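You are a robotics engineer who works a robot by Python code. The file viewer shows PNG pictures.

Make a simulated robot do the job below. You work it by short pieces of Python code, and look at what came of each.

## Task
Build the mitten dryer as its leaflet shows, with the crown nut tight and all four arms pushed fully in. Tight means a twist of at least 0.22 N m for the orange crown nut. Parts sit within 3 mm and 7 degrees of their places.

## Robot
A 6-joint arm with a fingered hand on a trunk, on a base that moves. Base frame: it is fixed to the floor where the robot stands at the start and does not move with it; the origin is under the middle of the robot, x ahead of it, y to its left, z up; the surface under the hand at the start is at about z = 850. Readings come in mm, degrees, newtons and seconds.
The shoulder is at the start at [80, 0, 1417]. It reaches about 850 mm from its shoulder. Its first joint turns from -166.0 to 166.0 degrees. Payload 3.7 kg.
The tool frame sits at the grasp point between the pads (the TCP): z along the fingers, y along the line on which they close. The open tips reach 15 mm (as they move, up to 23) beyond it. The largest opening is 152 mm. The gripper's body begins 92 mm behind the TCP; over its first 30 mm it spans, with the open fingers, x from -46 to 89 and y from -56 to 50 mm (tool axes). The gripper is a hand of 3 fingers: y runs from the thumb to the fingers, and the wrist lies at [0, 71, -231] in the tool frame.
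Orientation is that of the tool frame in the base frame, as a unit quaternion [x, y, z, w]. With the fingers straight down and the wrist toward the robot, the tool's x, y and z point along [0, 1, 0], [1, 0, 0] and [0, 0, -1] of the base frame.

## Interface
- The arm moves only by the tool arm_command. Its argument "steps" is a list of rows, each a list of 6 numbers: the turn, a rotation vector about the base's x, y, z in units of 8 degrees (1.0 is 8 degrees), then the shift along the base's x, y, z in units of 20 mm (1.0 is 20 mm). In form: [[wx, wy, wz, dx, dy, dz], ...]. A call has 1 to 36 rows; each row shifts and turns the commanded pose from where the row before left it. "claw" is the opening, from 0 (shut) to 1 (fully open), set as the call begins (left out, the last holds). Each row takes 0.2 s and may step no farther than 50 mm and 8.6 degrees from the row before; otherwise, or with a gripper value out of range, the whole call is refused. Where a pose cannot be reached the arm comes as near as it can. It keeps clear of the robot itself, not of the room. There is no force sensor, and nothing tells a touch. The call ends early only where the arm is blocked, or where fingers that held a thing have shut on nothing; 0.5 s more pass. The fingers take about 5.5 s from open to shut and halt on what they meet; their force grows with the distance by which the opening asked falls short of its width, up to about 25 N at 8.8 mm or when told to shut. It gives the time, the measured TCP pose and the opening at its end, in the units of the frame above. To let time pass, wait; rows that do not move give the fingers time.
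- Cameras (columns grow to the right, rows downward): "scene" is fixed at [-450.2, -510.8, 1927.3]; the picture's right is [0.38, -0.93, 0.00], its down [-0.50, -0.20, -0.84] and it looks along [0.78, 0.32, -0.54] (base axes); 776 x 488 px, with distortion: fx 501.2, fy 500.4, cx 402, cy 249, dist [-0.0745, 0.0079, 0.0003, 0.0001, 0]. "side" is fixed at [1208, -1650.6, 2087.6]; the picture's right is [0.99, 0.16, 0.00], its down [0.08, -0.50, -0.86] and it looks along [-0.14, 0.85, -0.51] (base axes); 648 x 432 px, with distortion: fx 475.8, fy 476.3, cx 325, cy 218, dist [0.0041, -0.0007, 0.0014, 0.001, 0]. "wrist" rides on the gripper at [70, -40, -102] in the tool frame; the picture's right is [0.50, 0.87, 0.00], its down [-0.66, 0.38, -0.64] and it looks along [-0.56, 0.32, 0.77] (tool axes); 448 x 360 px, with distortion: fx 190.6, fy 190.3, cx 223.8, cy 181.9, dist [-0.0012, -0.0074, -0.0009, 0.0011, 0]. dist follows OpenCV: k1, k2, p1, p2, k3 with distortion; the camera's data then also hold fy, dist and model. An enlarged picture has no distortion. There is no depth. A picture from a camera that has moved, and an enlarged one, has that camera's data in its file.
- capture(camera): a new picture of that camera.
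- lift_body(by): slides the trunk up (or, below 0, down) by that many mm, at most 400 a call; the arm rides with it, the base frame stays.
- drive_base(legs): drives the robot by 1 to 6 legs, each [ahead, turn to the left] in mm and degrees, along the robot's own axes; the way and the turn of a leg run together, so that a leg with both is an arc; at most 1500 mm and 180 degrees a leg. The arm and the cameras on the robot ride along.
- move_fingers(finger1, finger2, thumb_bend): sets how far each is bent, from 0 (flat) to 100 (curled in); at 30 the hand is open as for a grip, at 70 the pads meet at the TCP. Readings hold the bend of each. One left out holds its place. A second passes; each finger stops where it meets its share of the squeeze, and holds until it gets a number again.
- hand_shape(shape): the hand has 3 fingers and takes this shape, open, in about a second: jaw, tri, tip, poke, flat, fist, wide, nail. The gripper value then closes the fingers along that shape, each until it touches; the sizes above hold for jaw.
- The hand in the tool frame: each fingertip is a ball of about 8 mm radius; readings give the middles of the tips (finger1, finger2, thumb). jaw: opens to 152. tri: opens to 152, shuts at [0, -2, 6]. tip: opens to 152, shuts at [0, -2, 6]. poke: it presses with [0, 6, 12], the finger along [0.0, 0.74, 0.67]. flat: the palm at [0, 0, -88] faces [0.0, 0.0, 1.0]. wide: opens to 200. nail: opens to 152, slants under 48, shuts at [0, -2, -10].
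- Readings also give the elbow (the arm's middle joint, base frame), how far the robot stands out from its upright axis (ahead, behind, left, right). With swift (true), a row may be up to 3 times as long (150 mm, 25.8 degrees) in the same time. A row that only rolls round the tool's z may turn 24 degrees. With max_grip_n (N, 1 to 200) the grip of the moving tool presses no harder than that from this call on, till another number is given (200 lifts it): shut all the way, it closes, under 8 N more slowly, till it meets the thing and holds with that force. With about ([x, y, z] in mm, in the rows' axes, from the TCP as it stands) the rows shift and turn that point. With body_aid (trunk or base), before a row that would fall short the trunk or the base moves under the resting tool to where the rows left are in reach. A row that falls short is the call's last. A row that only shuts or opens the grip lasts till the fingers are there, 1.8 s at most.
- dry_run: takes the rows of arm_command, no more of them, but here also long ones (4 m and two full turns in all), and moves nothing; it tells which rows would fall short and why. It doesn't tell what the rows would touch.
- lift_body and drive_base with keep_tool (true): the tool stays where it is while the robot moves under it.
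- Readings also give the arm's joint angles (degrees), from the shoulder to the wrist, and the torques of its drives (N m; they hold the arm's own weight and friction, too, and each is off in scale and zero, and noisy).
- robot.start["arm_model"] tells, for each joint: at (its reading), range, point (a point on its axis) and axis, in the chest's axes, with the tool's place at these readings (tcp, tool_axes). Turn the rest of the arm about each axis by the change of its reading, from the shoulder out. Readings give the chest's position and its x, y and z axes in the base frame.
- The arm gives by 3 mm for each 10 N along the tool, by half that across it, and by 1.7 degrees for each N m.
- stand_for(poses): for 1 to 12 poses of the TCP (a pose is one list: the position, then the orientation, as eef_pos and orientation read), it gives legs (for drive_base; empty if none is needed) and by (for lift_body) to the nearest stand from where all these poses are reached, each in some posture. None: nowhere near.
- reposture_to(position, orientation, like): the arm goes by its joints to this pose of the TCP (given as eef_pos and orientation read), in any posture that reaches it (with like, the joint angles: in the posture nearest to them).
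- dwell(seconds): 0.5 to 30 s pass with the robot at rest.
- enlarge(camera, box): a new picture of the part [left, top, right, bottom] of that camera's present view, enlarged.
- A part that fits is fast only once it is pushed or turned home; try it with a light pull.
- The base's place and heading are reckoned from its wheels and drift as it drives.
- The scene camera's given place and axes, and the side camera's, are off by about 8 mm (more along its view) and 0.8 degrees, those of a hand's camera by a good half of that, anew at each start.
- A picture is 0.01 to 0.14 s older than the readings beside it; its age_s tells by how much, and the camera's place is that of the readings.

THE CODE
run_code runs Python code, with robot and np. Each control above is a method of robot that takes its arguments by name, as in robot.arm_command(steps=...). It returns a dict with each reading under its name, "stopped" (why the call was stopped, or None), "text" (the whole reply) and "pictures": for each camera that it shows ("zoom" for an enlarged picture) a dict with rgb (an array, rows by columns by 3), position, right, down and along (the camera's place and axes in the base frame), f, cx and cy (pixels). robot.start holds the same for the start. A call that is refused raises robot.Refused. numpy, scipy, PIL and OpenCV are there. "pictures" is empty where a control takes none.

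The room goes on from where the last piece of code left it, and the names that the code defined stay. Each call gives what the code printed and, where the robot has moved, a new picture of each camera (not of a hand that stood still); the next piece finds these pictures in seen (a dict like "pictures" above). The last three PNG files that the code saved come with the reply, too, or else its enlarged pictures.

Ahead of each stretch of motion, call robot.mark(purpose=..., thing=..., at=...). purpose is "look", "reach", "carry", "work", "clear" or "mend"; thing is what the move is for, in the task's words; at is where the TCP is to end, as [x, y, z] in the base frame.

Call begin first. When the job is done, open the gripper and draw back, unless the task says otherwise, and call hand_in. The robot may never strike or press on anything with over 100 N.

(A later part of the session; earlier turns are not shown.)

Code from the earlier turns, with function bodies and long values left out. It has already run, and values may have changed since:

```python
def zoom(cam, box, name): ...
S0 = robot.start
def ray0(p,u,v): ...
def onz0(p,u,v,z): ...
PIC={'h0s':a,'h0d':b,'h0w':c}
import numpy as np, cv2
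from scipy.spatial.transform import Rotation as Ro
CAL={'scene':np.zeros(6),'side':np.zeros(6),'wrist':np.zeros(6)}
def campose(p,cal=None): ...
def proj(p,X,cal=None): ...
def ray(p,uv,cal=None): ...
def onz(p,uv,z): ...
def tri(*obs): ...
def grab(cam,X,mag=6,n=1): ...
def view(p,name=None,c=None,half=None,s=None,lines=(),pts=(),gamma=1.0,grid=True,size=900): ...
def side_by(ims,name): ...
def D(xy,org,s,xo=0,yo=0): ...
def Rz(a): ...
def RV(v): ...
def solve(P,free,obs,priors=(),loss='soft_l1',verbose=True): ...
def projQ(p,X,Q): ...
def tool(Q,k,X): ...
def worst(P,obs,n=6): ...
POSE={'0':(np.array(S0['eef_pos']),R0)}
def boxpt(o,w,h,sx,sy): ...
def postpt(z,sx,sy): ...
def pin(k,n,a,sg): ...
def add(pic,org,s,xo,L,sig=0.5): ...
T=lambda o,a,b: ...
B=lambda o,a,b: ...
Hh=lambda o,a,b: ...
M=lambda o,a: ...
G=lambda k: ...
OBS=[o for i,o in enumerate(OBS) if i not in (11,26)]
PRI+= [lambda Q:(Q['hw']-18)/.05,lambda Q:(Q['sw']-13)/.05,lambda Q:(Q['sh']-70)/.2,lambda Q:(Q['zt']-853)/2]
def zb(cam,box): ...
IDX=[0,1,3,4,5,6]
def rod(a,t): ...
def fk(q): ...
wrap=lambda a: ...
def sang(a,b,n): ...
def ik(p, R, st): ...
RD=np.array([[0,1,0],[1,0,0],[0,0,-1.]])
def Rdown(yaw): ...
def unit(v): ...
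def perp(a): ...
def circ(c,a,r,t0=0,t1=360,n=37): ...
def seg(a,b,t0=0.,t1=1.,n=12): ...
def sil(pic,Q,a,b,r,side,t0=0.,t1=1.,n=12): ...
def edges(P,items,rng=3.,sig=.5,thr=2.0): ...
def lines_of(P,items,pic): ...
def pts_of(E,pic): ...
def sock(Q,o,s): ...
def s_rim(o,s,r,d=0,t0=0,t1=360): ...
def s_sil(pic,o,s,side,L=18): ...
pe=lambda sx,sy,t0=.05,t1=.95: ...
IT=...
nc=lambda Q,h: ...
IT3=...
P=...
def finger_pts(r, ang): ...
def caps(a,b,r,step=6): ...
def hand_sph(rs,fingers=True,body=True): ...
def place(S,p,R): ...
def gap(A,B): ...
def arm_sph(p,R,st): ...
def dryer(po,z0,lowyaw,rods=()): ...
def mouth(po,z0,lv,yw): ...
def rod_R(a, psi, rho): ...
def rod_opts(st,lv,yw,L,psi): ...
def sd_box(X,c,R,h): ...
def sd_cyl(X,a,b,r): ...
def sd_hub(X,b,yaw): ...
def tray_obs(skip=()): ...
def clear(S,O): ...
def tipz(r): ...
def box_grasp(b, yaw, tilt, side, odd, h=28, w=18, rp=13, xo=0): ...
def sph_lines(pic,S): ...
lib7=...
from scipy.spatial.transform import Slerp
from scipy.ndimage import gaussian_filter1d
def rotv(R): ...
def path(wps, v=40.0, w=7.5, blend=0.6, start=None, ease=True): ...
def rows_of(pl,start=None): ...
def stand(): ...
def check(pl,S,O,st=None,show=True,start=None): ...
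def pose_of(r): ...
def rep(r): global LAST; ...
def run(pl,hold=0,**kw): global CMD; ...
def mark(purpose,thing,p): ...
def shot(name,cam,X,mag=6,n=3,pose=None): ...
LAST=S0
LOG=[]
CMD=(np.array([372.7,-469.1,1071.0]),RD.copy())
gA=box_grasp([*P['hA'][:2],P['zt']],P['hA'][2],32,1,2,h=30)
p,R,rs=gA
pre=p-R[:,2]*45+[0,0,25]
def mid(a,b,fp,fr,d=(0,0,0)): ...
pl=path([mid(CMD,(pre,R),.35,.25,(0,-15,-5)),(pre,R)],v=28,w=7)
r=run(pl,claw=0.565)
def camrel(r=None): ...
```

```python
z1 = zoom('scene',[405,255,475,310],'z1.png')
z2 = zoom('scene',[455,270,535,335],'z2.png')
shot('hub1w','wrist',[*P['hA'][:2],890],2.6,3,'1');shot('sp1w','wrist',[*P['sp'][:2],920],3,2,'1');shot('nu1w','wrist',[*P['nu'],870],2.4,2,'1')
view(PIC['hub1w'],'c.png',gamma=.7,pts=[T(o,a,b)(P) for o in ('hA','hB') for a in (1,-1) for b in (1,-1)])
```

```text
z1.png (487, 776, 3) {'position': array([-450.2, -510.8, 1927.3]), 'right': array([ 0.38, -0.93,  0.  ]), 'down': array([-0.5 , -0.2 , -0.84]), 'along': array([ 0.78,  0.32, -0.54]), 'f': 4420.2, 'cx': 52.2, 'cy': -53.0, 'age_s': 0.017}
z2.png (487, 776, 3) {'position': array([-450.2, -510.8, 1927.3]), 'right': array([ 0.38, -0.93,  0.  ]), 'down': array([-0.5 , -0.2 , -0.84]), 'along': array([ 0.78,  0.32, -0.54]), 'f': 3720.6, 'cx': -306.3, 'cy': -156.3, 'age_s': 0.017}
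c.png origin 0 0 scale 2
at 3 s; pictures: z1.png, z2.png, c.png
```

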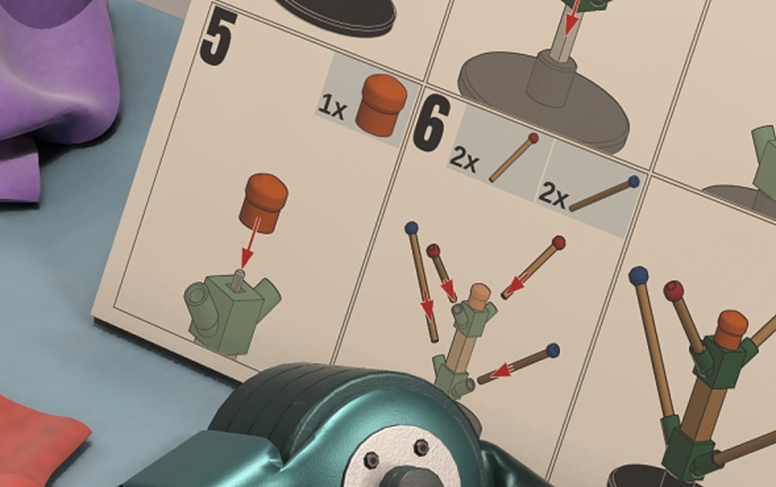

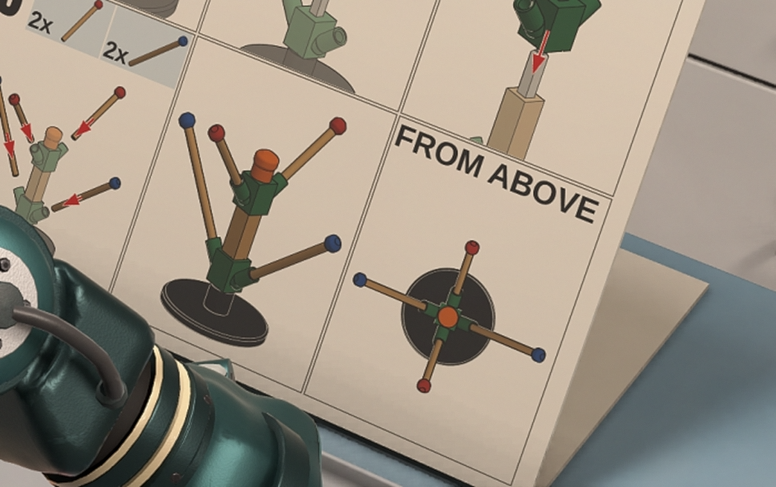

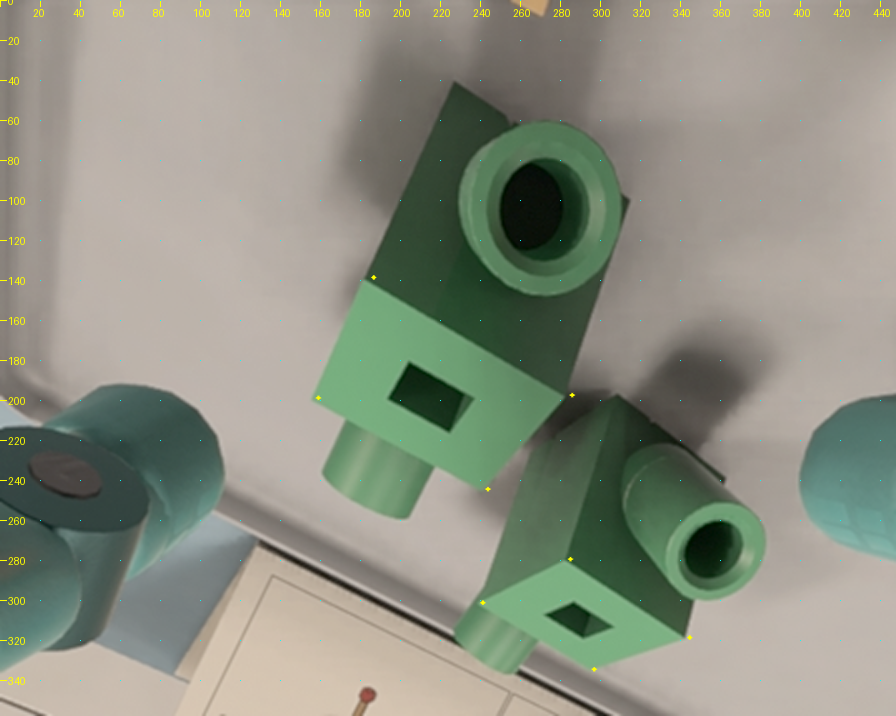

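```python
RC0=np.array([[0.5,-0.6622,-0.5579],[0.866,0.383,0.3218],[0.0,-0.644,0.765]]);U,_,Vt=np.linalg.svd(RC0);RC0=U@Vt;PC0=np.array([69.7,-40.2,-102.3])
def campose_tcp(p):
    Rw=np.stack([p['right'],p['down'],p['along']],1);U,_,Vt=np.linalg.svd(Rw);R=U@Vt@RC0.T;return np.array(p['position'])-R@PC0,R
POSE['0']=campose_tcp(PIC['hub0w']);POSE['1']=campose_tcp(PIC['hub1w']);print(POSE['0'][0],POSE['1'][0],rotv(POSE['0'][1]@RD.T),rotv(POSE['1'][1]@CMD[1].T))
c=POSE['1'][0]-POSE['1'][1][:,2]*45
shot('hand1s','scene',c,6,2);shot('hand1d','side',c,6,2)
shot('f11w','wrist',tool(P,'1',[60,25,-25]),2.5,2,'1');shot('th1w','wrist',tool(P,'1',[8,-64,-25]),2.5,2,'1')
view(PIC['hand1s'],'a.png',c=[388,243],half=(200,200),s=3,gamma=.7);view(PIC['hand1d'],'b.png',c=[324,218],half=(170,170),s=3,gamma=.7)
side_by([view(PIC['f11w'],s=2,gamma=.7),view(PIC['th1w'],s=2,gamma=.7)],'c.png')
```

```text
[ 373.19 -469.9  1071.59] [ 573.15 -329.76  955.5 ] [-0.05  0.1  -0.03] [-0.07  0.22 -0.08]
a.png origin 188 43 scale 3
b.png origin 154 48 scale 3
at 3 s; pictures: a.png, b.png, c.png
```

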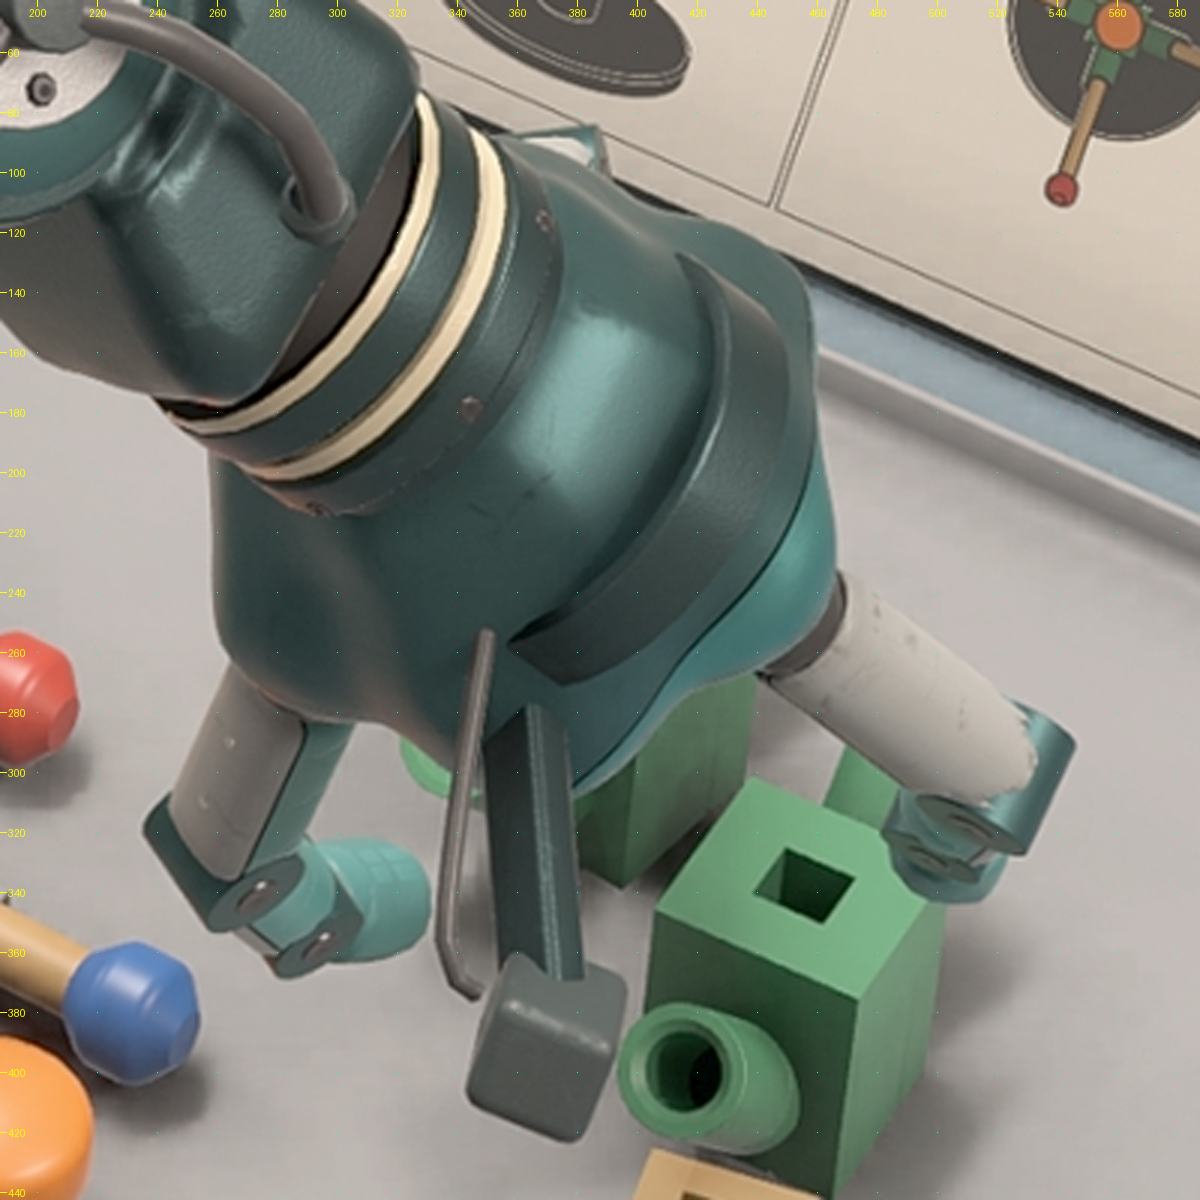

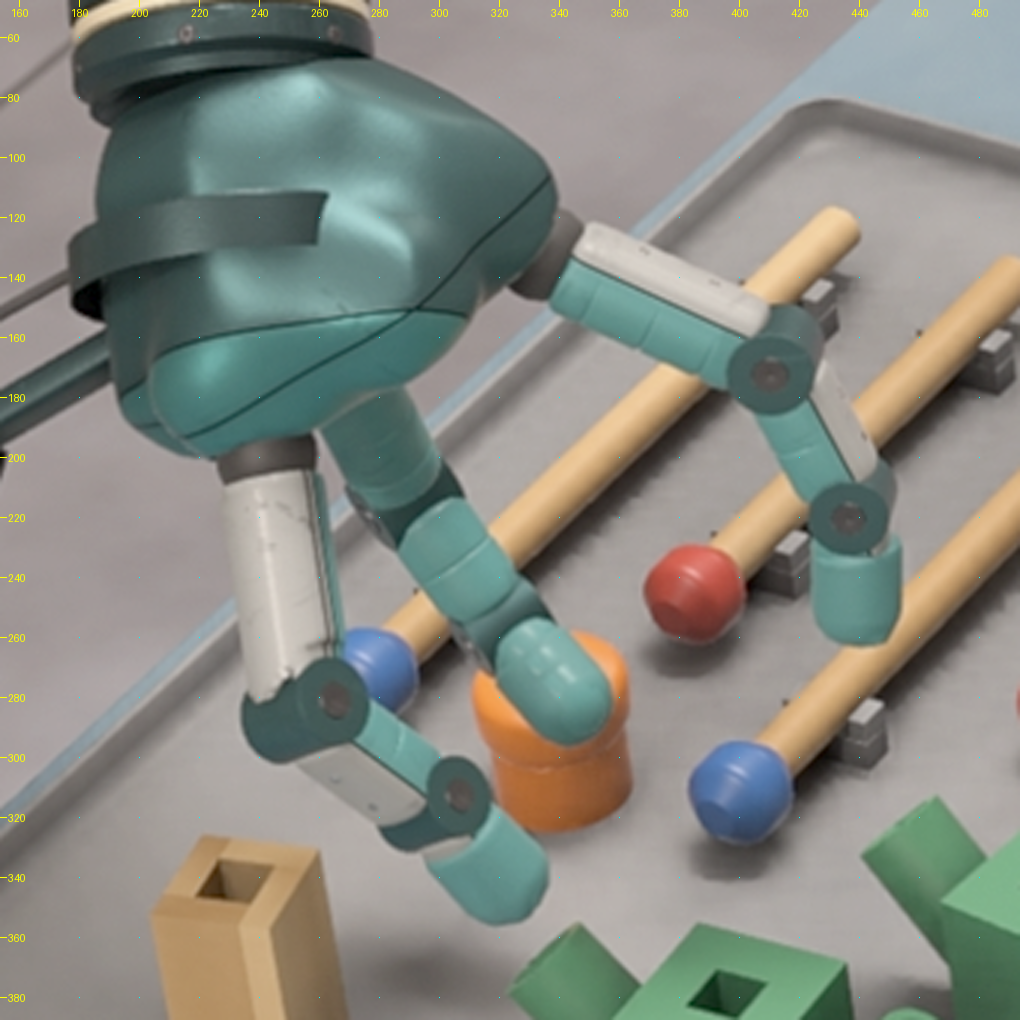

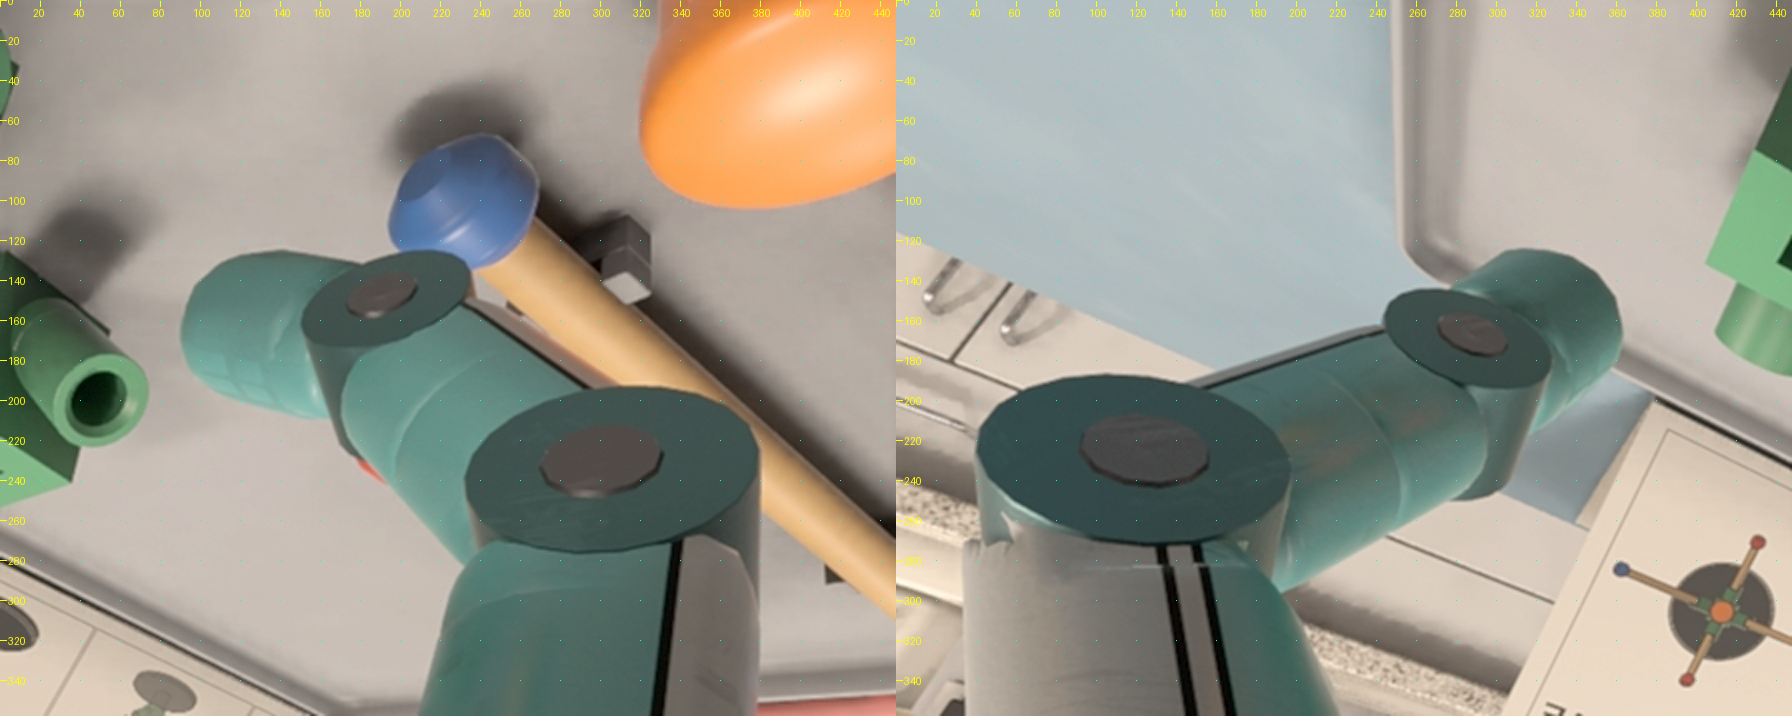

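```python
P.update(e_0=np.zeros(6),e_1=np.zeros(6),pD1=np.array([62,8.3,-11.]),pM1=np.array([68,8.3,-46.]),pD1t=np.array([62,8.3,-11.]),pM1t=np.array([68,8.3,-46.]))
for k in ('hub0w','post0w','f10w','th0w'): PIC[k]['pose']='0'
add('hub1w',(0,0),2,0,[(T('hA',-1,-1),(364,279)),(T('hA',-1,1),(565,396)),(T('hA',1,1),(481,489)),(T('hA',1,-1),(312,400)),(B('hA',-1,-1),(454,81)),(B('hA',-1,1),(629,199)),(Hh('hA',-1,-1),(409,361)),(Hh('hA',-1,1),(474,399)),(Hh('hA',1,1),(450,433)),(Hh('hA',1,-1),(387,399)),
 (T('hB',-1,-1),(566,559)),(T('hB',-1,1),(686,638)),(T('hB',1,1),(591,669)),(T('hB',1,-1),(479,602)),(B('hB',-1,-1),(617,394)),(B('hB',-1,1),(725,478)),(Hh('hB',-1,-1),(574,601)),(Hh('hB',-1,1),(614,626)),(Hh('hB',1,1),(583,638)),(Hh('hB',1,-1),(544,615))],0.7)
add('hand1s',(188,43),3,0,[(pin('1','pM1',30,-1),(256,896)),(pin('1','pD1',30,-1),(320,944)),(T('hA',1,1),(750,777)),(T('hA',-1,1),(657,907)),(T('hA',-1,-1),(858,1000)),(Hh('hA',1,1),(789,846)),(Hh('hA',1,-1),(855,878)),(Hh('hA',-1,-1),(826,923)),(Hh('hA',-1,1),(754,892))],.6)
add('hand1d',(154,48),3,0,[(pin('1','pM1',150,1),(771,375)),(pin('1','pD1',150,1),(849,518)),(pin('1','pM1t',270,-1),(336,701)),(pin('1','pD1t',270,-1),(459,796))],.6)
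add('f11w',(0,0),2,0,[(pin('1','pD1',30,-1),(381,293)),(pin('1','pM1',30,-1),(601,458))],1.5)
add('th1w',(0,0),2,896,[(pin('1','pD1t',270,1),(1473,333)),(pin('1','pM1t',270,1),(1145,447))],1.5)
def posepri(k,s=(.5,.5,.5,.1,.1,.1)): return lambda Q:Q['e_'+k]/s
PRI+=[posepri('0'),posepri('1')]
E0=edges(P,[i for i in IT if not i[0].startswith('hub')]+IT3,2.5,.5,1.0)
FREE=['scene','side','wrist','e_0','e_1','zt','hA','hB','sp','po','hw','hh','hi','sw','sh','si','mr','mz','pw','pz0','pz1','pz2','pinD','pinM','pD1','pM1','pD1t','pM1t','b1','r1','b2','r2','nu']
add('arm0s',(60,0),2,0,[(G('eb1'),(277,310)),(G('er1'),(389,207)),(G('eb2'),(497,110)),(G('er2'),(599,16))],2.)
add('arm0d',(104,0),2,1120,[(G('eb1'),(1745,257)),(G('er1'),(1862,290)),(G('eb2'),(1982,323))],2.)
FREE+=['eb1','er1','eb2','er2']
P=solve(P,FREE,OBS+E0,PRI);worst(P,OBS)
for c in CAL: CAL[c]=P[c]
```

```text
rms 0.38 n 1073
  scene [  8.32  -1.78 -20.2    0.3   -0.    -0.16] +- [2.04 1.65 2.03 0.05 0.09 0.07]
  side [ 2.76  2.87  0.18  0.01  0.05 -0.07] +- [2.84 2.33 2.66 0.06 0.09 0.06]
  wrist [ 2.26  3.01 -3.9  -0.58  0.08 -0.5 ] +- [0.25 0.82 0.94 0.09 0.09 0.07]
  e_0 [ 0.14  0.25  0.43 -0.01 -0.    0.05] +- [0.47 0.44 0.5  0.07 0.08 0.08]
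  e_1 [-0.16 -0.19 -0.54  0.06  0.   -0.09] +- [0.48 0.43 0.5  0.09 0.08 0.1 ]
  zt 854.01 +- 1.25
  hA [ 598.42 -355.9   -11.33] +- [0.6  0.46 0.17]
  hB [ 655.76 -309.54  -20.61] +- [0.68 0.53 0.18]
  sp [ 497.41 -364.86   -0.67] +- [0.55 0.41 0.24]
  po [ 539.28 -698.59   -7.25] +- [0.7  0.64 0.58]
  hw 17.99 +- 0.04
  hh 45.88 +- 0.13
  hi 6.14 +- 0.04
  sw 13.02 +- 0.04
  sh 69.96 +- 0.14
  si 6.17 +- 0.06
  mr 44.93 +- 0.18
  mz 42.72 +- 0.2
  pw 6.06 +- 0.04
  pz0 900.43 +- 1.28
  pz1 1057.77 +- 1.23
  pz2 1075.46 +- 1.3
  pinD [ 81.52   8.54 -15.41] +- [0.58 0.86 1.64]
  pinM [ 70.39   8.4  -48.12] +- [0.66 1.13 1.69]
  pD1 [ 63.3    8.35 -11.86] +- [0.24 0.43 1.32]
  pM1 [ 67.24   9.19 -47.07] +- [0.23 0.44 1.29]
  pD1t [ 56.81   8.41 -14.74] +- [0.32 0.42 1.3 ]
  pM1t [ 69.09   9.31 -48.12] +- [0.29 0.4  1.27]
  b1 [ 463.81 -230.81  867.78] +- [0.71 0.58 1.3 ]
  r1 [ 525.88 -189.68  867.82] +- [0.77 0.62 1.3 ]
  b2 [ 560.85 -255.57  867.69] +- [0.72 0.59 1.29]
  r2 [ 623.06 -214.48  867.83] +- [0.79 0.65 1.29]
  nu [ 514.57 -245.16] +- [0.65 0.47]
  eb1 [510.91 -46.26 867.79] +- [0.97 1.23 1.32]
  er1 [559.6  -58.75 867.79] +- [0.98 1.23 1.32]
  eb2 [607.98 -71.34 867.78] +- [0.97 1.24 1.31]
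  er2 [656.5  -83.69 867.82] +- [1.02 1.47 1.31]
(1.5790961605197529, 87, 'post0s', array([-0.5,  1.5]))
(1.5759326582338367, 75, 'hub0w', array([-0.2,  1.6]))
(1.5488835995106234, 108, 'th0w', array([2.8, 1.8]))
(1.377443428957325, 145, 'hand1s', array([-1.1,  0.3]))
(1.2976649282333355, 143, 'hand1s', array([-0.9,  0.6]))
(1.1060061264441292, 109, 'th0w', array([-2.3,  0.4]))
at 3 s; pictures: none, as the robot has not moved
```

```python
lib8=r'''
from scipy.optimize import brentq
def finger_pts(r,ang,z=6.):
    b=np.array([41.,-97.]);L=[57.7,34.7,20.8];tip=np.array([r,z]);e=np.array([np.cos(np.radians(ang)),np.sin(np.radians(ang))])
    if ang==270:
        a=np.radians(np.interp(r,[8,53,84],[-25,-11,7]));Dj=tip-L[2]*np.array([np.sin(a),np.cos(a)]);w=Dj-b;d=min(np.linalg.norm(w),L[0]+L[1]-.1)
        a1=np.arctan2(w[0],w[1])+np.arccos((L[0]**2+d*d-L[1]**2)/(2*L[0]*d));ch=np.array([b,b+L[0]*np.array([np.sin(a1),np.cos(a1)]),Dj,tip])
    else:
        chain=lambda fl:np.cumsum([[0,0]]+[[l*np.sin(np.radians(-fl*k)),l*np.cos(np.radians(-fl*k))] for k,l in zip((0,1,1.85),L)],0)
        d=min(np.linalg.norm(tip-b),113);ch=chain(brentq(lambda f:np.linalg.norm(chain(f)[-1])-d,0,90))
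        a=np.arctan2(*(tip-b))-np.arctan2(*ch[-1]);c,s=np.cos(a),np.sin(a);ch=b+np.stack([ch[:,0]*c+ch[:,1]*s,-ch[:,0]*s+ch[:,1]*c],1)
    return np.c_[ch[:,:1]*e,ch[:,1]]
def bend(r): return round(float(30+(84-r)/1.9),1)
def fingers(r1,r2,rt): return rep(robot.move_fingers(finger1=bend(r1),finger2=bend(r2),thumb_bend=bend(rt)))
'''
open('lib8.py','w').write(lib8);exec(lib8)
print(finger_pts(50.5,0),finger_pts(52.8,270))
mark('reach','lower hub',gA[0])
r=fingers(21,21,51);camrel()
```

```text
[[ 41.     0.   -97.  ]
 [ 66.79   0.   -45.38]
 [ 62.57   0.   -10.94]
 [ 50.5    0.     6.  ]] [[ -0.   -41.   -97.  ]
 [ -0.   -69.37 -46.75]
 [ -0.   -56.79 -14.41]
 [ -0.   -52.8    6.  ]]
t 4.3 stopped None | pos [ 573.  -331.9  954.1] err [ 0.68 -1.95 -1.53] rot err [ 0.01  0.27 -0.22] | w 51.1 bend [62.0, 62.0, 47.0] tips [[20.1, 11.5, 6.7], [-20.4, 10.9, 7.5], [-0.5, -52.8, 5.5]] 
   q [31.3, 27.9, 0.0, 73.7, -31.8, -63.0, -93.3] tau [-0.63, 12.76, 0.94, 4.28, -0.09, 0.67, -0.05] chest [0.8, -0.9, 1416.9] [-0.2, -2.9, 0.0]
cam in tool [  68.71  -37.91 -103.72] [[0.5014, -0.661, -0.5584], [0.8653, 0.3838, 0.3226], [0.001, -0.6449, 0.7643]]
at 4 s; pictures: scene, wrist, side
```

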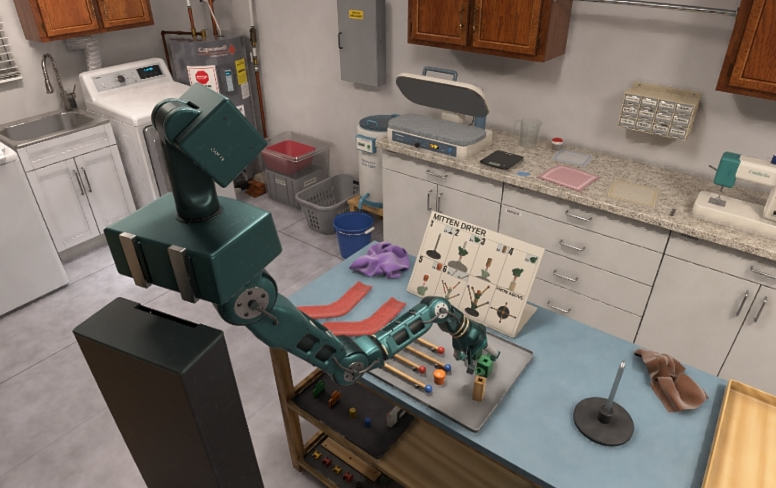

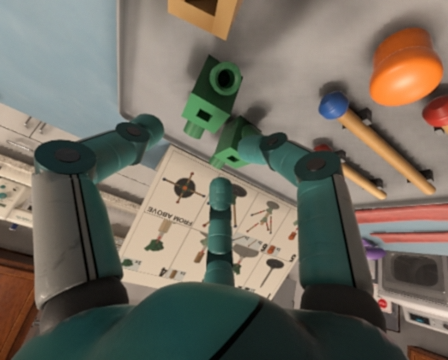

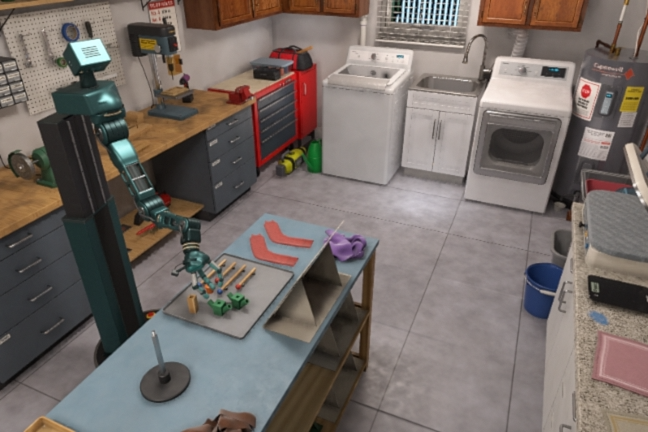

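```python
def now(k=None):
    pw=robot.capture(camera='wrist')['pictures']['wrist'];t=campose_tcp(pw)
    if k: POSE[k]=t;P['e_'+k]=np.zeros(6)
    print('cam tcp',t[0],'- cmd',t[0]-CMD[0],rotv(t[1]@CMD[1].T));return t
t=now()
gA=box_grasp([*P['hA'][:2],P['zt']],P['hA'][2],32,1,2,h=29);p,R,rs=gA
p=p-np.array([.7,0,-.6])
pl=path([(p,R)],v=11)
check(pl,hand_sph([23,23,52.8]),tray_obs(['hA']),show=False)
cl=min(clear(place(hand_sph([23,23,52.8]),*x),tray_obs()) for x in pl);print(cl)
if cl[0]>1:
    mark('reach','lower hub',p);r=run(pl);now('2')
    shot('hub2w','wrist',[*P['hA'][:2],885],2,2,'2');shot('hub2d','side',[*P['hA'][:2],890],6,2)
    pts=[T('hA',a,b)(P) for a in (1,-1) for b in (1,-1)]+list(tool(P,'2',r['fingertips']))
    side_by([view(PIC['hub2w'],s=2,gamma=.7,pts=pts),view(PIC['hub2d'],c=[324,218],half=120,s=3,gamma=.7,pts=pts)],'a.png')
```

```text
cam tcp [ 573.59 -329.59  955.94] - cmd [1.26 0.35 0.31] [-0.06  0.2  -0.15]
rows 9 min margin 45 hand (2.0, 'hB') arm (148.8, 'sp') max dq 4
(2.0, 'hB')
t 6.4 stopped None | pos [ 597.8 -337.3  887.5] err [-0.63 -1.14 -1.2 ] rot err [ 0.01  0.27 -0.26] | w 50.4 bend [63.0, 63.0, 47.0] tips [[19.2, 11.1, 6.7], [-18.6, 11.2, 6.6], [-0.5, -52.8, 5.5]] 
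   q [30.5, 35.3, 0.0, 45.9, -40.9, -46.9, -77.8] tau [-0.52, 13.97, 0.36, 3.8, -0.24, 0.53, 0.06] chest [1.0, -1.0, 1416.9] [-0.2, -2.9, 0.0]
cam tcp [ 599.22 -337.18  888.09] - cmd [ 0.79 -1.02 -0.6 ] [-0.04  0.28 -0.19]
at 6 s; pictures: scene, wrist, side, a.png
```

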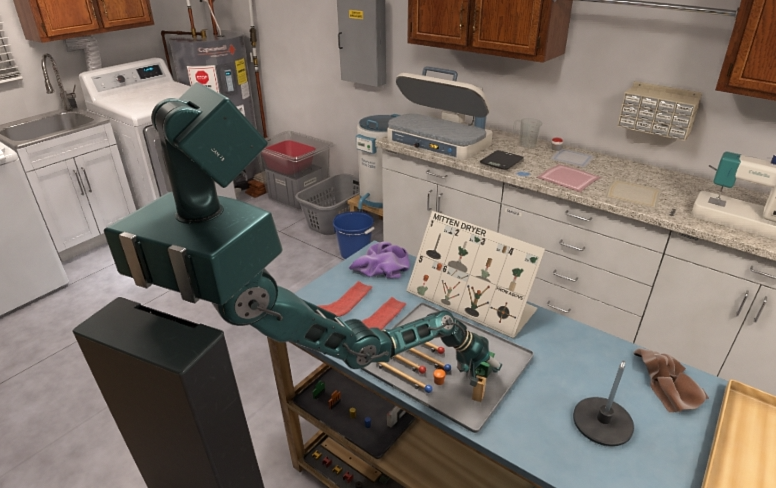

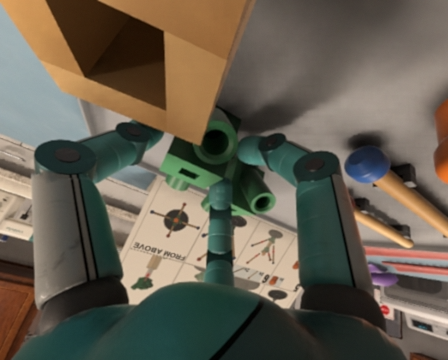

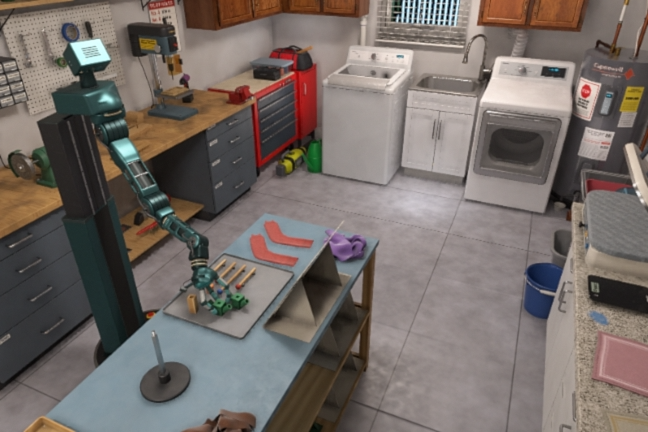

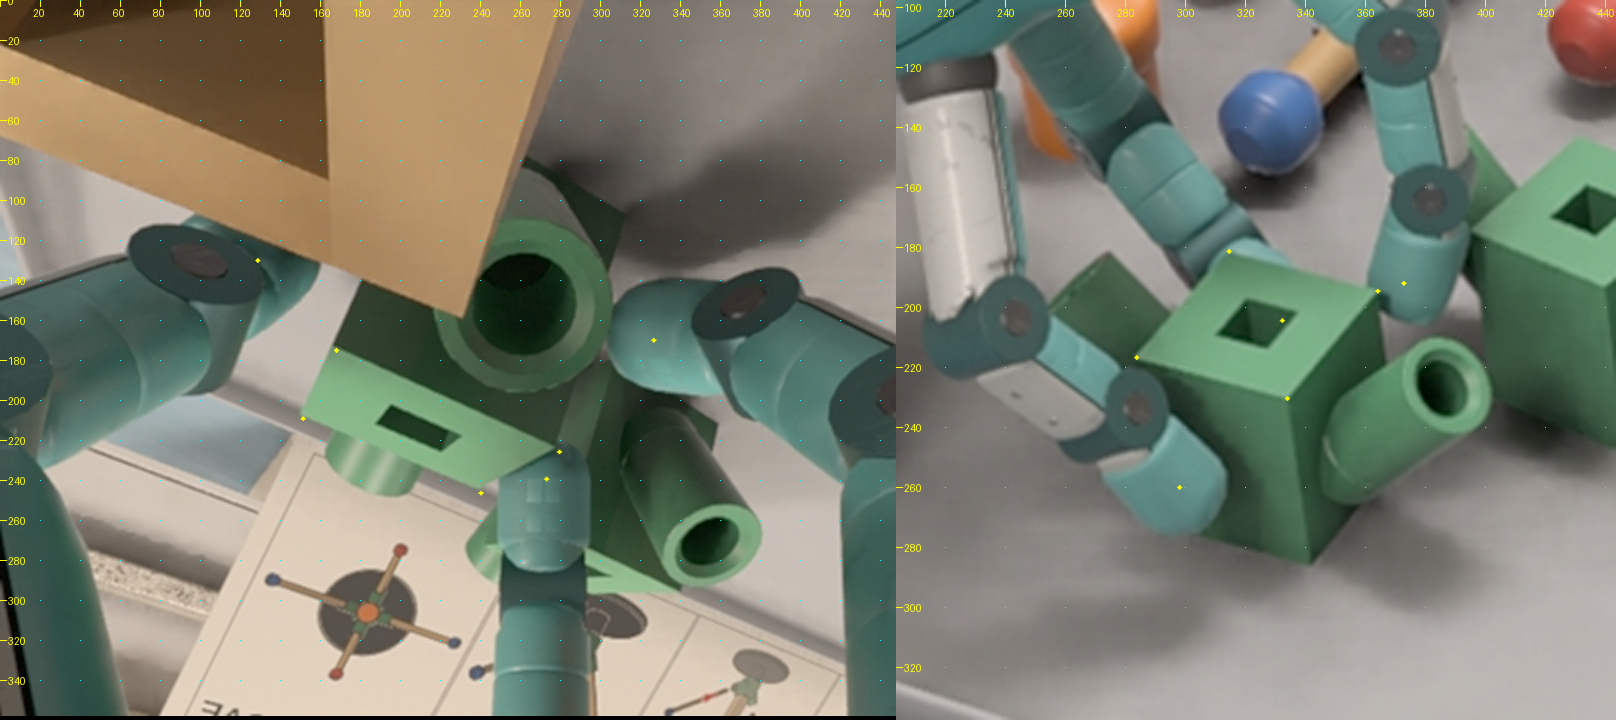

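```python
r=fingers(11,11,39);now('3')
shot('hub3w','wrist',[*P['hA'][:2],885],2,2,'3');shot('hub3d','side',[*P['hA'][:2],890],6,2)
pts=[T('hA',a,b)(P) for a in (1,-1) for b in (1,-1)]+list(tool(P,'3',r['fingertips']))
side_by([view(PIC['hub3w'],s=2,gamma=.7,pts=pts),view(PIC['hub3d'],c=[324,218],half=120,s=3,gamma=.7,pts=pts)],'a.png')
```

```text
t 7.6 stopped None | pos [ 597.5 -337.3  887.6] err [-0.93 -1.14 -1.1 ] rot err [ 0.01  0.27 -0.26] | w 33.5 bend [69.0, 68.0, 52.0] tips [[8.7, 5.0, 5.9], [-9.9, 5.7, 5.1], [0.1, -41.8, 6.6]] 
   q [30.5, 35.3, 0.0, 46.0, -40.9, -47.0, -77.8] tau [0.01, 14.7, 0.66, 3.8, -0.33, 0.6, 0.06] chest [0.9, -0.9, 1416.8] [-0.2, -2.9, 0.0]
cam tcp [ 598.94 -337.14  888.11] - cmd [ 0.51 -0.99 -0.59] [-0.03  0.27 -0.22]
at 8 s; pictures: scene, wrist, side, a.png
```

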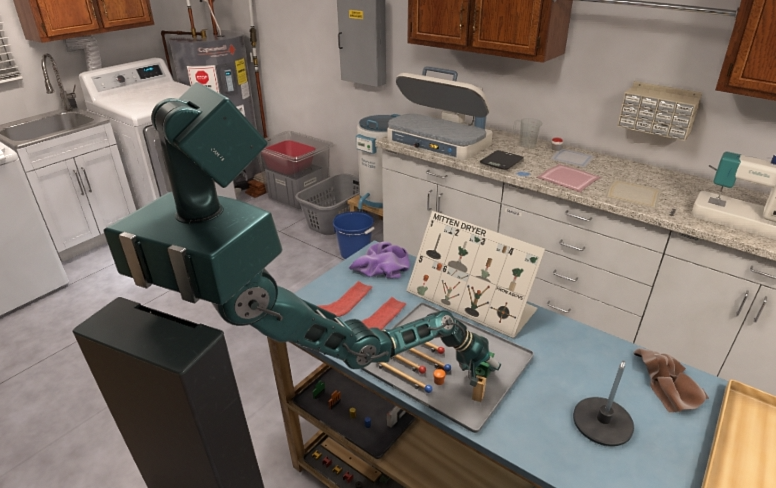

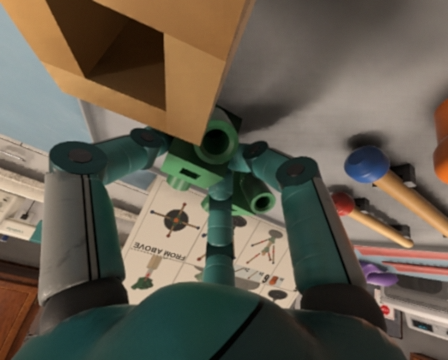

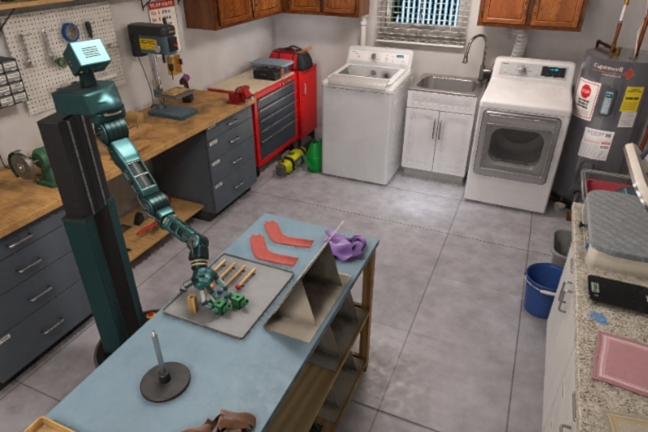

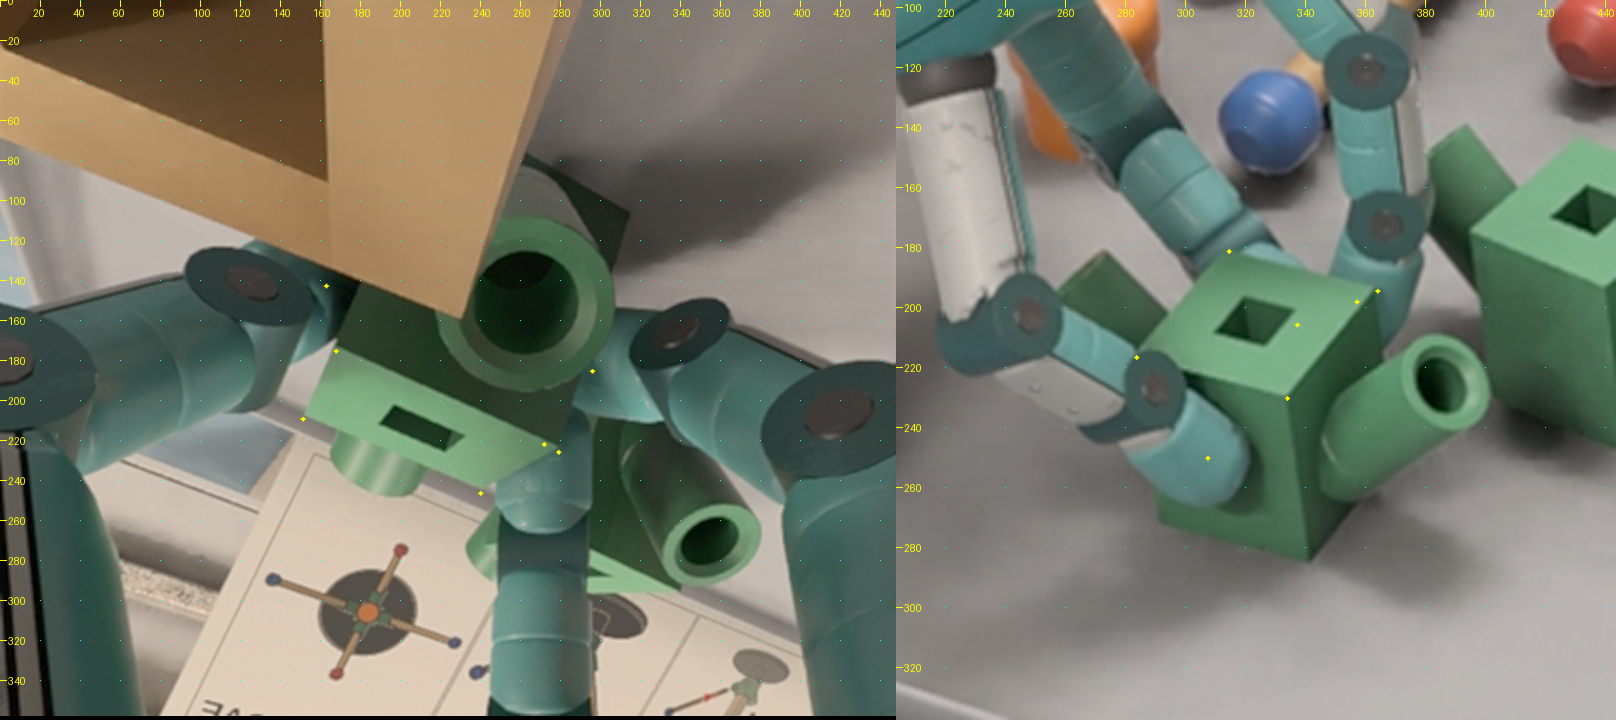

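```python
for z in (200,250,300,350):
    X=np.array([onz(PIC['based'],uv,z) for uv in [(298,240),(283,265),(274,300),(281,338),(430,158),(460,153),(488,152)]]);print(z,X[:,:2].round(0).tolist(),np.linalg.norm(X[:,:2],axis=1).round(0))
g2=box_grasp([*P['po'][:2],P['pz0']],P['po'][2],32,1,2,h=29)
hold=(np.array([555,-455,1075.]),g2[1])
for st in ([0,0,1417,0],[0,0,1417,-45],[0,0,1417,-90],[0,-200,1417,-90],[0,-380,1417,-90],[0,-380,1417,-50],[0,-380,1417,-15]): print(st,arm_sph(*hold,np.array(st,float))[:2])
p0,Rc=CMD
pl=path([(p0-Rc[:,2]*8+[0,0,22],Rc,10),(p0-Rc[:,2]*25+[0,0,55],Rc,22),hold],v=36)
check(pl,hand_sph([11,11,42]),tray_obs(['hA']),show=False)
mark('carry','lower hub',g2[0]);r=run(pl);now('4')
shot('hub4w','wrist',tool(P,'4',[3,-18,11]),2.6,2,'4');shot('hub4d','side',tool(P,'4',[3,-18,11]),6,2);shot('hub4s','scene',tool(P,'4',[3,-18,11]),6,2)
side_by([view(PIC['hub4w'],s=2,gamma=.7),view(PIC['hub4d'],c=[324,218],half=90,s=3,gamma=.7),view(PIC['hub4s'],c=[388,243],half=100,s=3,gamma=.7)],'a.png')
```

```text
200 [[-298.0, 38.0], [-291.0, -21.0], [-260.0, -96.0], [-203.0, -169.0], [-173.0, 274.0], [-124.0, 296.0], [-73.0, 307.0]] [301. 291. 278. 264. 324. 321. 316.]
250 [[-258.0, -7.0], [-251.0, -64.0], [-221.0, -138.0], [-165.0, -209.0], [-136.0, 223.0], [-89.0, 245.0], [-39.0, 255.0]] [258. 259. 261. 266. 261. 260. 258.]
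300 [[-218.0, -52.0], [-211.0, -107.0], [-182.0, -179.0], [-128.0, -248.0], [-100.0, 172.0], [-53.0, 193.0], [-5.0, 204.0]] [224. 237. 255. 279. 199. 200. 204.]
350 [[-178.0, -96.0], [-171.0, -151.0], [-143.0, -220.0], [-90.0, -287.0], [-63.0, 121.0], [-18.0, 141.0], [29.0, 152.0]] [203. 228. 263. 301. 136. 142. 154.]
[0, 0, 1417, 0] (np.float64(48.414044177267584), array([  45.54,   44.46,    0.  ,   69.11,  -15.99,  -66.59, -116.4 ]))
[0, 0, 1417, -45] (np.float64(42.847699702652946), array([  -5.96,   40.6 ,    0.  ,   76.9 ,  -20.43,  -72.15, -111.75]))
[0, 0, 1417, -90] (np.float64(46.52284600905638), array([ -56.81,   46.65,    0.  ,   64.61,  -25.49,  -68.48, -103.96]))
[0, -200, 1417, -90] (np.float64(25.169805525069364), array([-78.57,  33.21,   0.  ,  91.41, -37.69, -89.83, -94.35]))
[0, -380, 1417, -90] (np.float64(12.127014585990196), array([-101.56,   33.24,    0.  ,   91.34,  -49.32, -102.87,  -80.58]))
[0, -380, 1417, -50] (np.float64(8.43923501297796), array([ -60.38,   25.42,    0.  ,  105.95,  -50.11, -106.56,  -86.55]))
[0, -380, 1417, -15] (np.float64(9.323095196220379), array([ -19.85,   21.19,    0.  ,  113.48,  -47.82, -105.68,  -91.9 ]))
rows 12 min margin 46 hand (8.4, 'hB') arm (151.3, 'sp') max dq 6
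t 10.5 stopped None | pos [ 554.8 -455.7 1074.7] err [-0.2 -0.7 -0.3] rot err [ 0.1   0.24 -0.12] | w 33.6 bend [69.0, 69.0, 52.0] tips [[8.7, 5.0, 5.9], [-9.9, 5.7, 5.1], [0.1, -41.8, 6.6]] 
   q [45.5, 44.7, 0.0, 68.9, -16.1, -66.8, -116.4] tau [-1.33, 16.39, 1.06, 4.68, -0.01, 0.92, 0.1] chest [1.0, -1.2, 1416.9] [-0.2, -2.9, 0.0]
cam tcp [ 555.48 -455.46 1075.3 ] - cmd [ 0.48 -0.46  0.3 ] [ 0.16  0.22 -0.19]
at 10 s; pictures: scene, wrist, side
```

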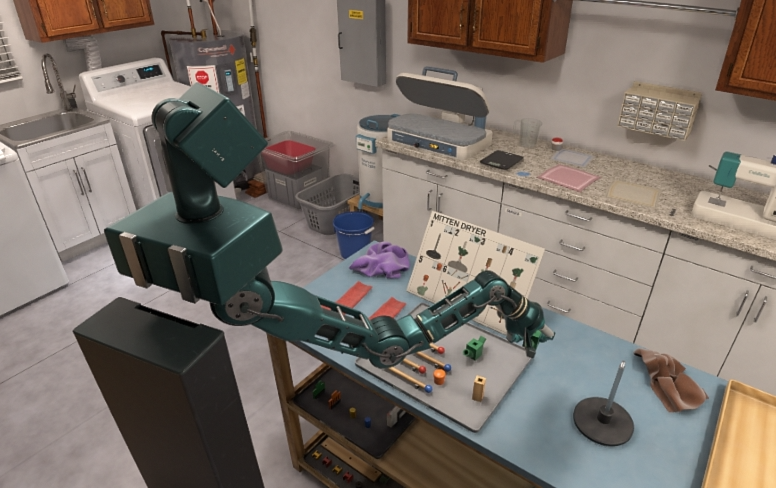

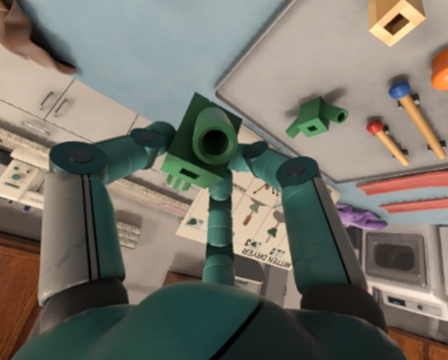

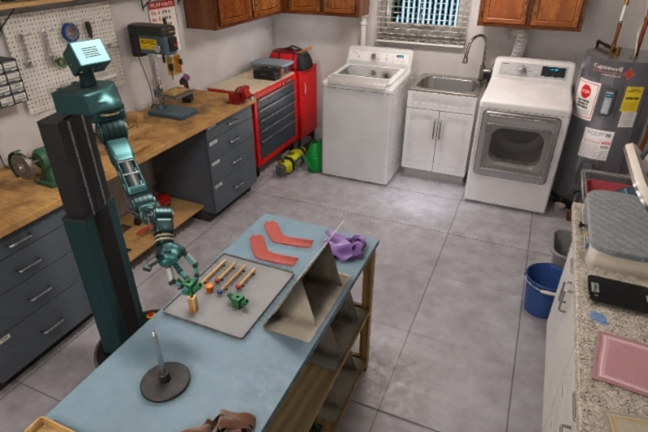

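```python
lib9=r'''
def sd_sph(X,S): return (np.linalg.norm(X[:,None]-S[None,:,:3],axis=-1)-S[:,3]).min(1)
def vis(pic,X,Q,own,other):
    o,_=campose(PIC[pic],Q);ok=np.ones(len(X),bool)
    for i,x in enumerate(X):
        L=np.linalg.norm(o-x);d=(o-x)/L;t=np.r_[np.arange(1.,60,1.),np.arange(60,330,4.)];t=t[t<L-(32 if PIC[pic]['cam']=='wrist' else 0)];Y=x+t[:,None]*d
        if len(Y)==0: continue
        if own is not None and own(Y).min()<-0.25: ok[i]=False
        elif other is not None and other(Y).min()<1.2: ok[i]=False
    return ok
def keep(pic,fn,Q,own,other):
    ok=vis(pic,fn(Q),Q,own,other);out=[];i=0
    while i<len(ok):
        j=i
        while j<len(ok) and ok[j]: j+=1
        if j-i>=3: out.append((pic,lambda Q,i=i,j=j:fn(Q)[i:j]))
        i=j+1
    return out
def both(*fs):
    fs=[f for f in fs if f is not None];return (lambda X:np.min([f(X) for f in fs],0)) if fs else None
SM=[(np.array([s*44.8,0,42.6]),unit([s,0,1])) for s in (1,-1)]
def box_items(pic,pf,Q,w,h,other=None,sockets=False,hole=True):
    # pf(Q)-> bottom centre, rotation
    b,R=pf(Q);W=lambda L:(lambda Q:pf(Q)[0]+L@pf(Q)[1].T);box=lambda X:sd_box(X,b+R[:,2]*h/2,R,[w,w,h/2]);out=[]
    cyl=[(lambda X,m=m,a=a:sd_cyl(X,b+R@m,b+R@(m-38*a),10.5)) for m,a in SM] if sockets else []
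    C=np.array([[1,1],[1,-1],[-1,-1],[-1,1],[1,1.]]);ot=both(other,*cyl)
    for i in range(4):
        Ls=[seg([*C[i]*w,0],[*C[i]*w,h],.08,.92,16),seg([*C[i]*w,0],[*C[i+1]*w,0],.08,.92,14),seg([*C[i]*w,h],[*C[i+1]*w,h],.08,.92,14)]
        if hole: Ls.append(seg([*C[i]*6.15,h],[*C[i+1]*6.15,h],.25,.75,5))
        for L in Ls: out+=keep(pic,W(L),Q,box,ot)
    for (m,a),c in zip(SM,cyl):
        ot=both(other,box);out+=keep(pic,W(circ(m,a,10.5,n=31)),Q,c,ot)
        for sd in (1,-1): out+=keep(pic,W((sil(pic,Q,b+R@(m-2*a),b+R@(m-30*a),10.5,sd)-b)@R),Q,c,ot)
    return out
def post_items(pic,Q,other=None,zlo=None):
    out=[];z0=Q['pz0'] if zlo is None else zlo;box=lambda X:sd_box(X,np.array([*Q['po'][:2],(Q['pz0']+Q['pz1'])/2]),Rz(Q['po'][2]),[Q['pw'],Q['pw'],(Q['pz1']-Q['pz0'])/2])
    stud=lambda X:sd_cyl(X,[*Q['po'][:2],Q['pz1']],[*Q['po'][:2],Q['pz2']],4);C=[(1,1),(1,-1),(-1,-1),(-1,1),(1,1)];t0=(z0+5-Q['pz0'])/(Q['pz1']-Q['pz0'])
    for i in range(4):
        if t0<.9:
            out+=keep(pic,lambda Q,i=i:seg(postpt('pz0',*C[i])(Q),postpt('pz1',*C[i])(Q),t0,.98,40),Q,box,other)
            o,_=campose(PIC[pic],Q)
            if (Rz(Q['po'][2])@[C[i][0]+C[i+1][0],C[i][1]+C[i+1][1],0])@unit(o-postpt('pz1',0,0)(Q))>0.5:
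                out+=keep(pic,lambda Q,i=i:seg(postpt('pz1',*C[i])(Q),postpt('pz1',*C[i+1])(Q),.15,.85,8),Q,box,other)
    for sd in (1,-1): out+=keep(pic,lambda Q,sd=sd:sil(pic,Q,postpt('pz2',0,0)(Q)-[0,0,10],postpt('pz2',0,0)(Q)-[0,0,3],Q['str'],sd,n=6),Q,stud,other)
    return out
def standing(k): return lambda Q:(np.array([Q[k][0],Q[k][1],Q['zt']]),Rz(Q[k][2]))
def inhand(k,g):
    def f(Q):
        e=Q.get('e_'+k,np.zeros(6));R=RV(e[3:])@POSE[k][1];return tool(Q,k,Q[g][:3]),R@RV(Q[g][3:])@GR[g]
    return f
def hand_sdf(k,r=None,arm=True):
    r=r or LAST;rs=[np.hypot(*t[:2]) for t in r['fingertips']];e=P.get('e_'+k,np.zeros(6));t=(POSE[k][0]+e[:3],RV(e[3:])@POSE[k][1]);S=place(hand_sph(rs),*t)
    A=arm_sph(*pose_of(r),stand())[2]
    if arm and A is not None: S=np.vstack([S,A])
    return lambda X:sd_sph(X,S)
def fit(free,items,pri=(),rngs=(6,3,2),extra=(),sig=.5,thr=2.0):
    global P
    for i,g in enumerate(rngs):
        E=edges(P,items,g,sig,thr);P=solve(P,free,E+list(extra),pri,verbose=i==len(rngs)-1)
    return E
NIMG=[0]
def out(*ims):
    NIMG[0]+=1;side_by(list(ims),'v%d.png'%NIMG[0])
'''
open('lib9.py','w').write(lib9);exec(lib9)
P['str']=4.0
t,Rt=POSE['3'];GR={'gA':Rt.T@Rz(P['hA'][2])};P['gA']=np.r_[Rt.T@(np.array([*P['hA'][:2],P['zt']])-t)+[0,.6,0],0,0,0];print(P['gA'])
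hs=hand_sdf('4')
shot('tray4s','scene',[570,-300,880],6,2);shot('tray4d','side',[570,-300,880],6,2);shot('hB4w','wrist',[*P['hB'][:2],880],4,2,'4');shot('sp4w','wrist',[*P['sp'][:2],900],4,2,'4')
I4=[]
for pic in ('hub4w','hub4d','hub4s'): I4+=box_items(pic,inhand('4','gA'),P,18,46,hs,True)
for pic in ('tray4s','tray4d','hB4w'): I4+=box_items(pic,standing('hB'),P,18,46,hs,True)
for pic in ('tray4s','sp4w'): I4+=box_items(pic,standing('sp'),P,13,70,hs)
E4=fit(['gA','e_4','hB','sp'],I4,[posepri('4')])
out(view(PIC['hub4w'],s=2,gamma=.7,lines=lines_of(P,I4,'hub4w')),view(PIC['hub4d'],c=[324,218],half=90,s=3,gamma=.7,lines=lines_of(P,I4,'hub4d')),view(PIC['hub4s'],c=[388,243],half=100,s=3,gamma=.7,lines=lines_of(P,I4,'hub4s')))
```

```text
[ 15.2  -17.83  30.73   0.     0.     0.  ]
rms 0.47 n 1311
  gA [ 16.49 -18.68  30.58  -0.75   0.8   -0.75] +- [0.07 0.05 0.08 0.07 0.06 0.07]
  e_4 [ 0.29 -0.19  0.5  -0.04 -0.1   0.05] +- [0.09 0.06 0.07 0.02 0.02 0.02]
  hB [ 655.64 -309.58  -20.61] +- [0.04 0.04 0.07]
  sp [ 497.36 -364.76   -0.6 ] +- [0.05 0.04 0.14]
at 10 s; pictures: none, as the robot has not moved
```

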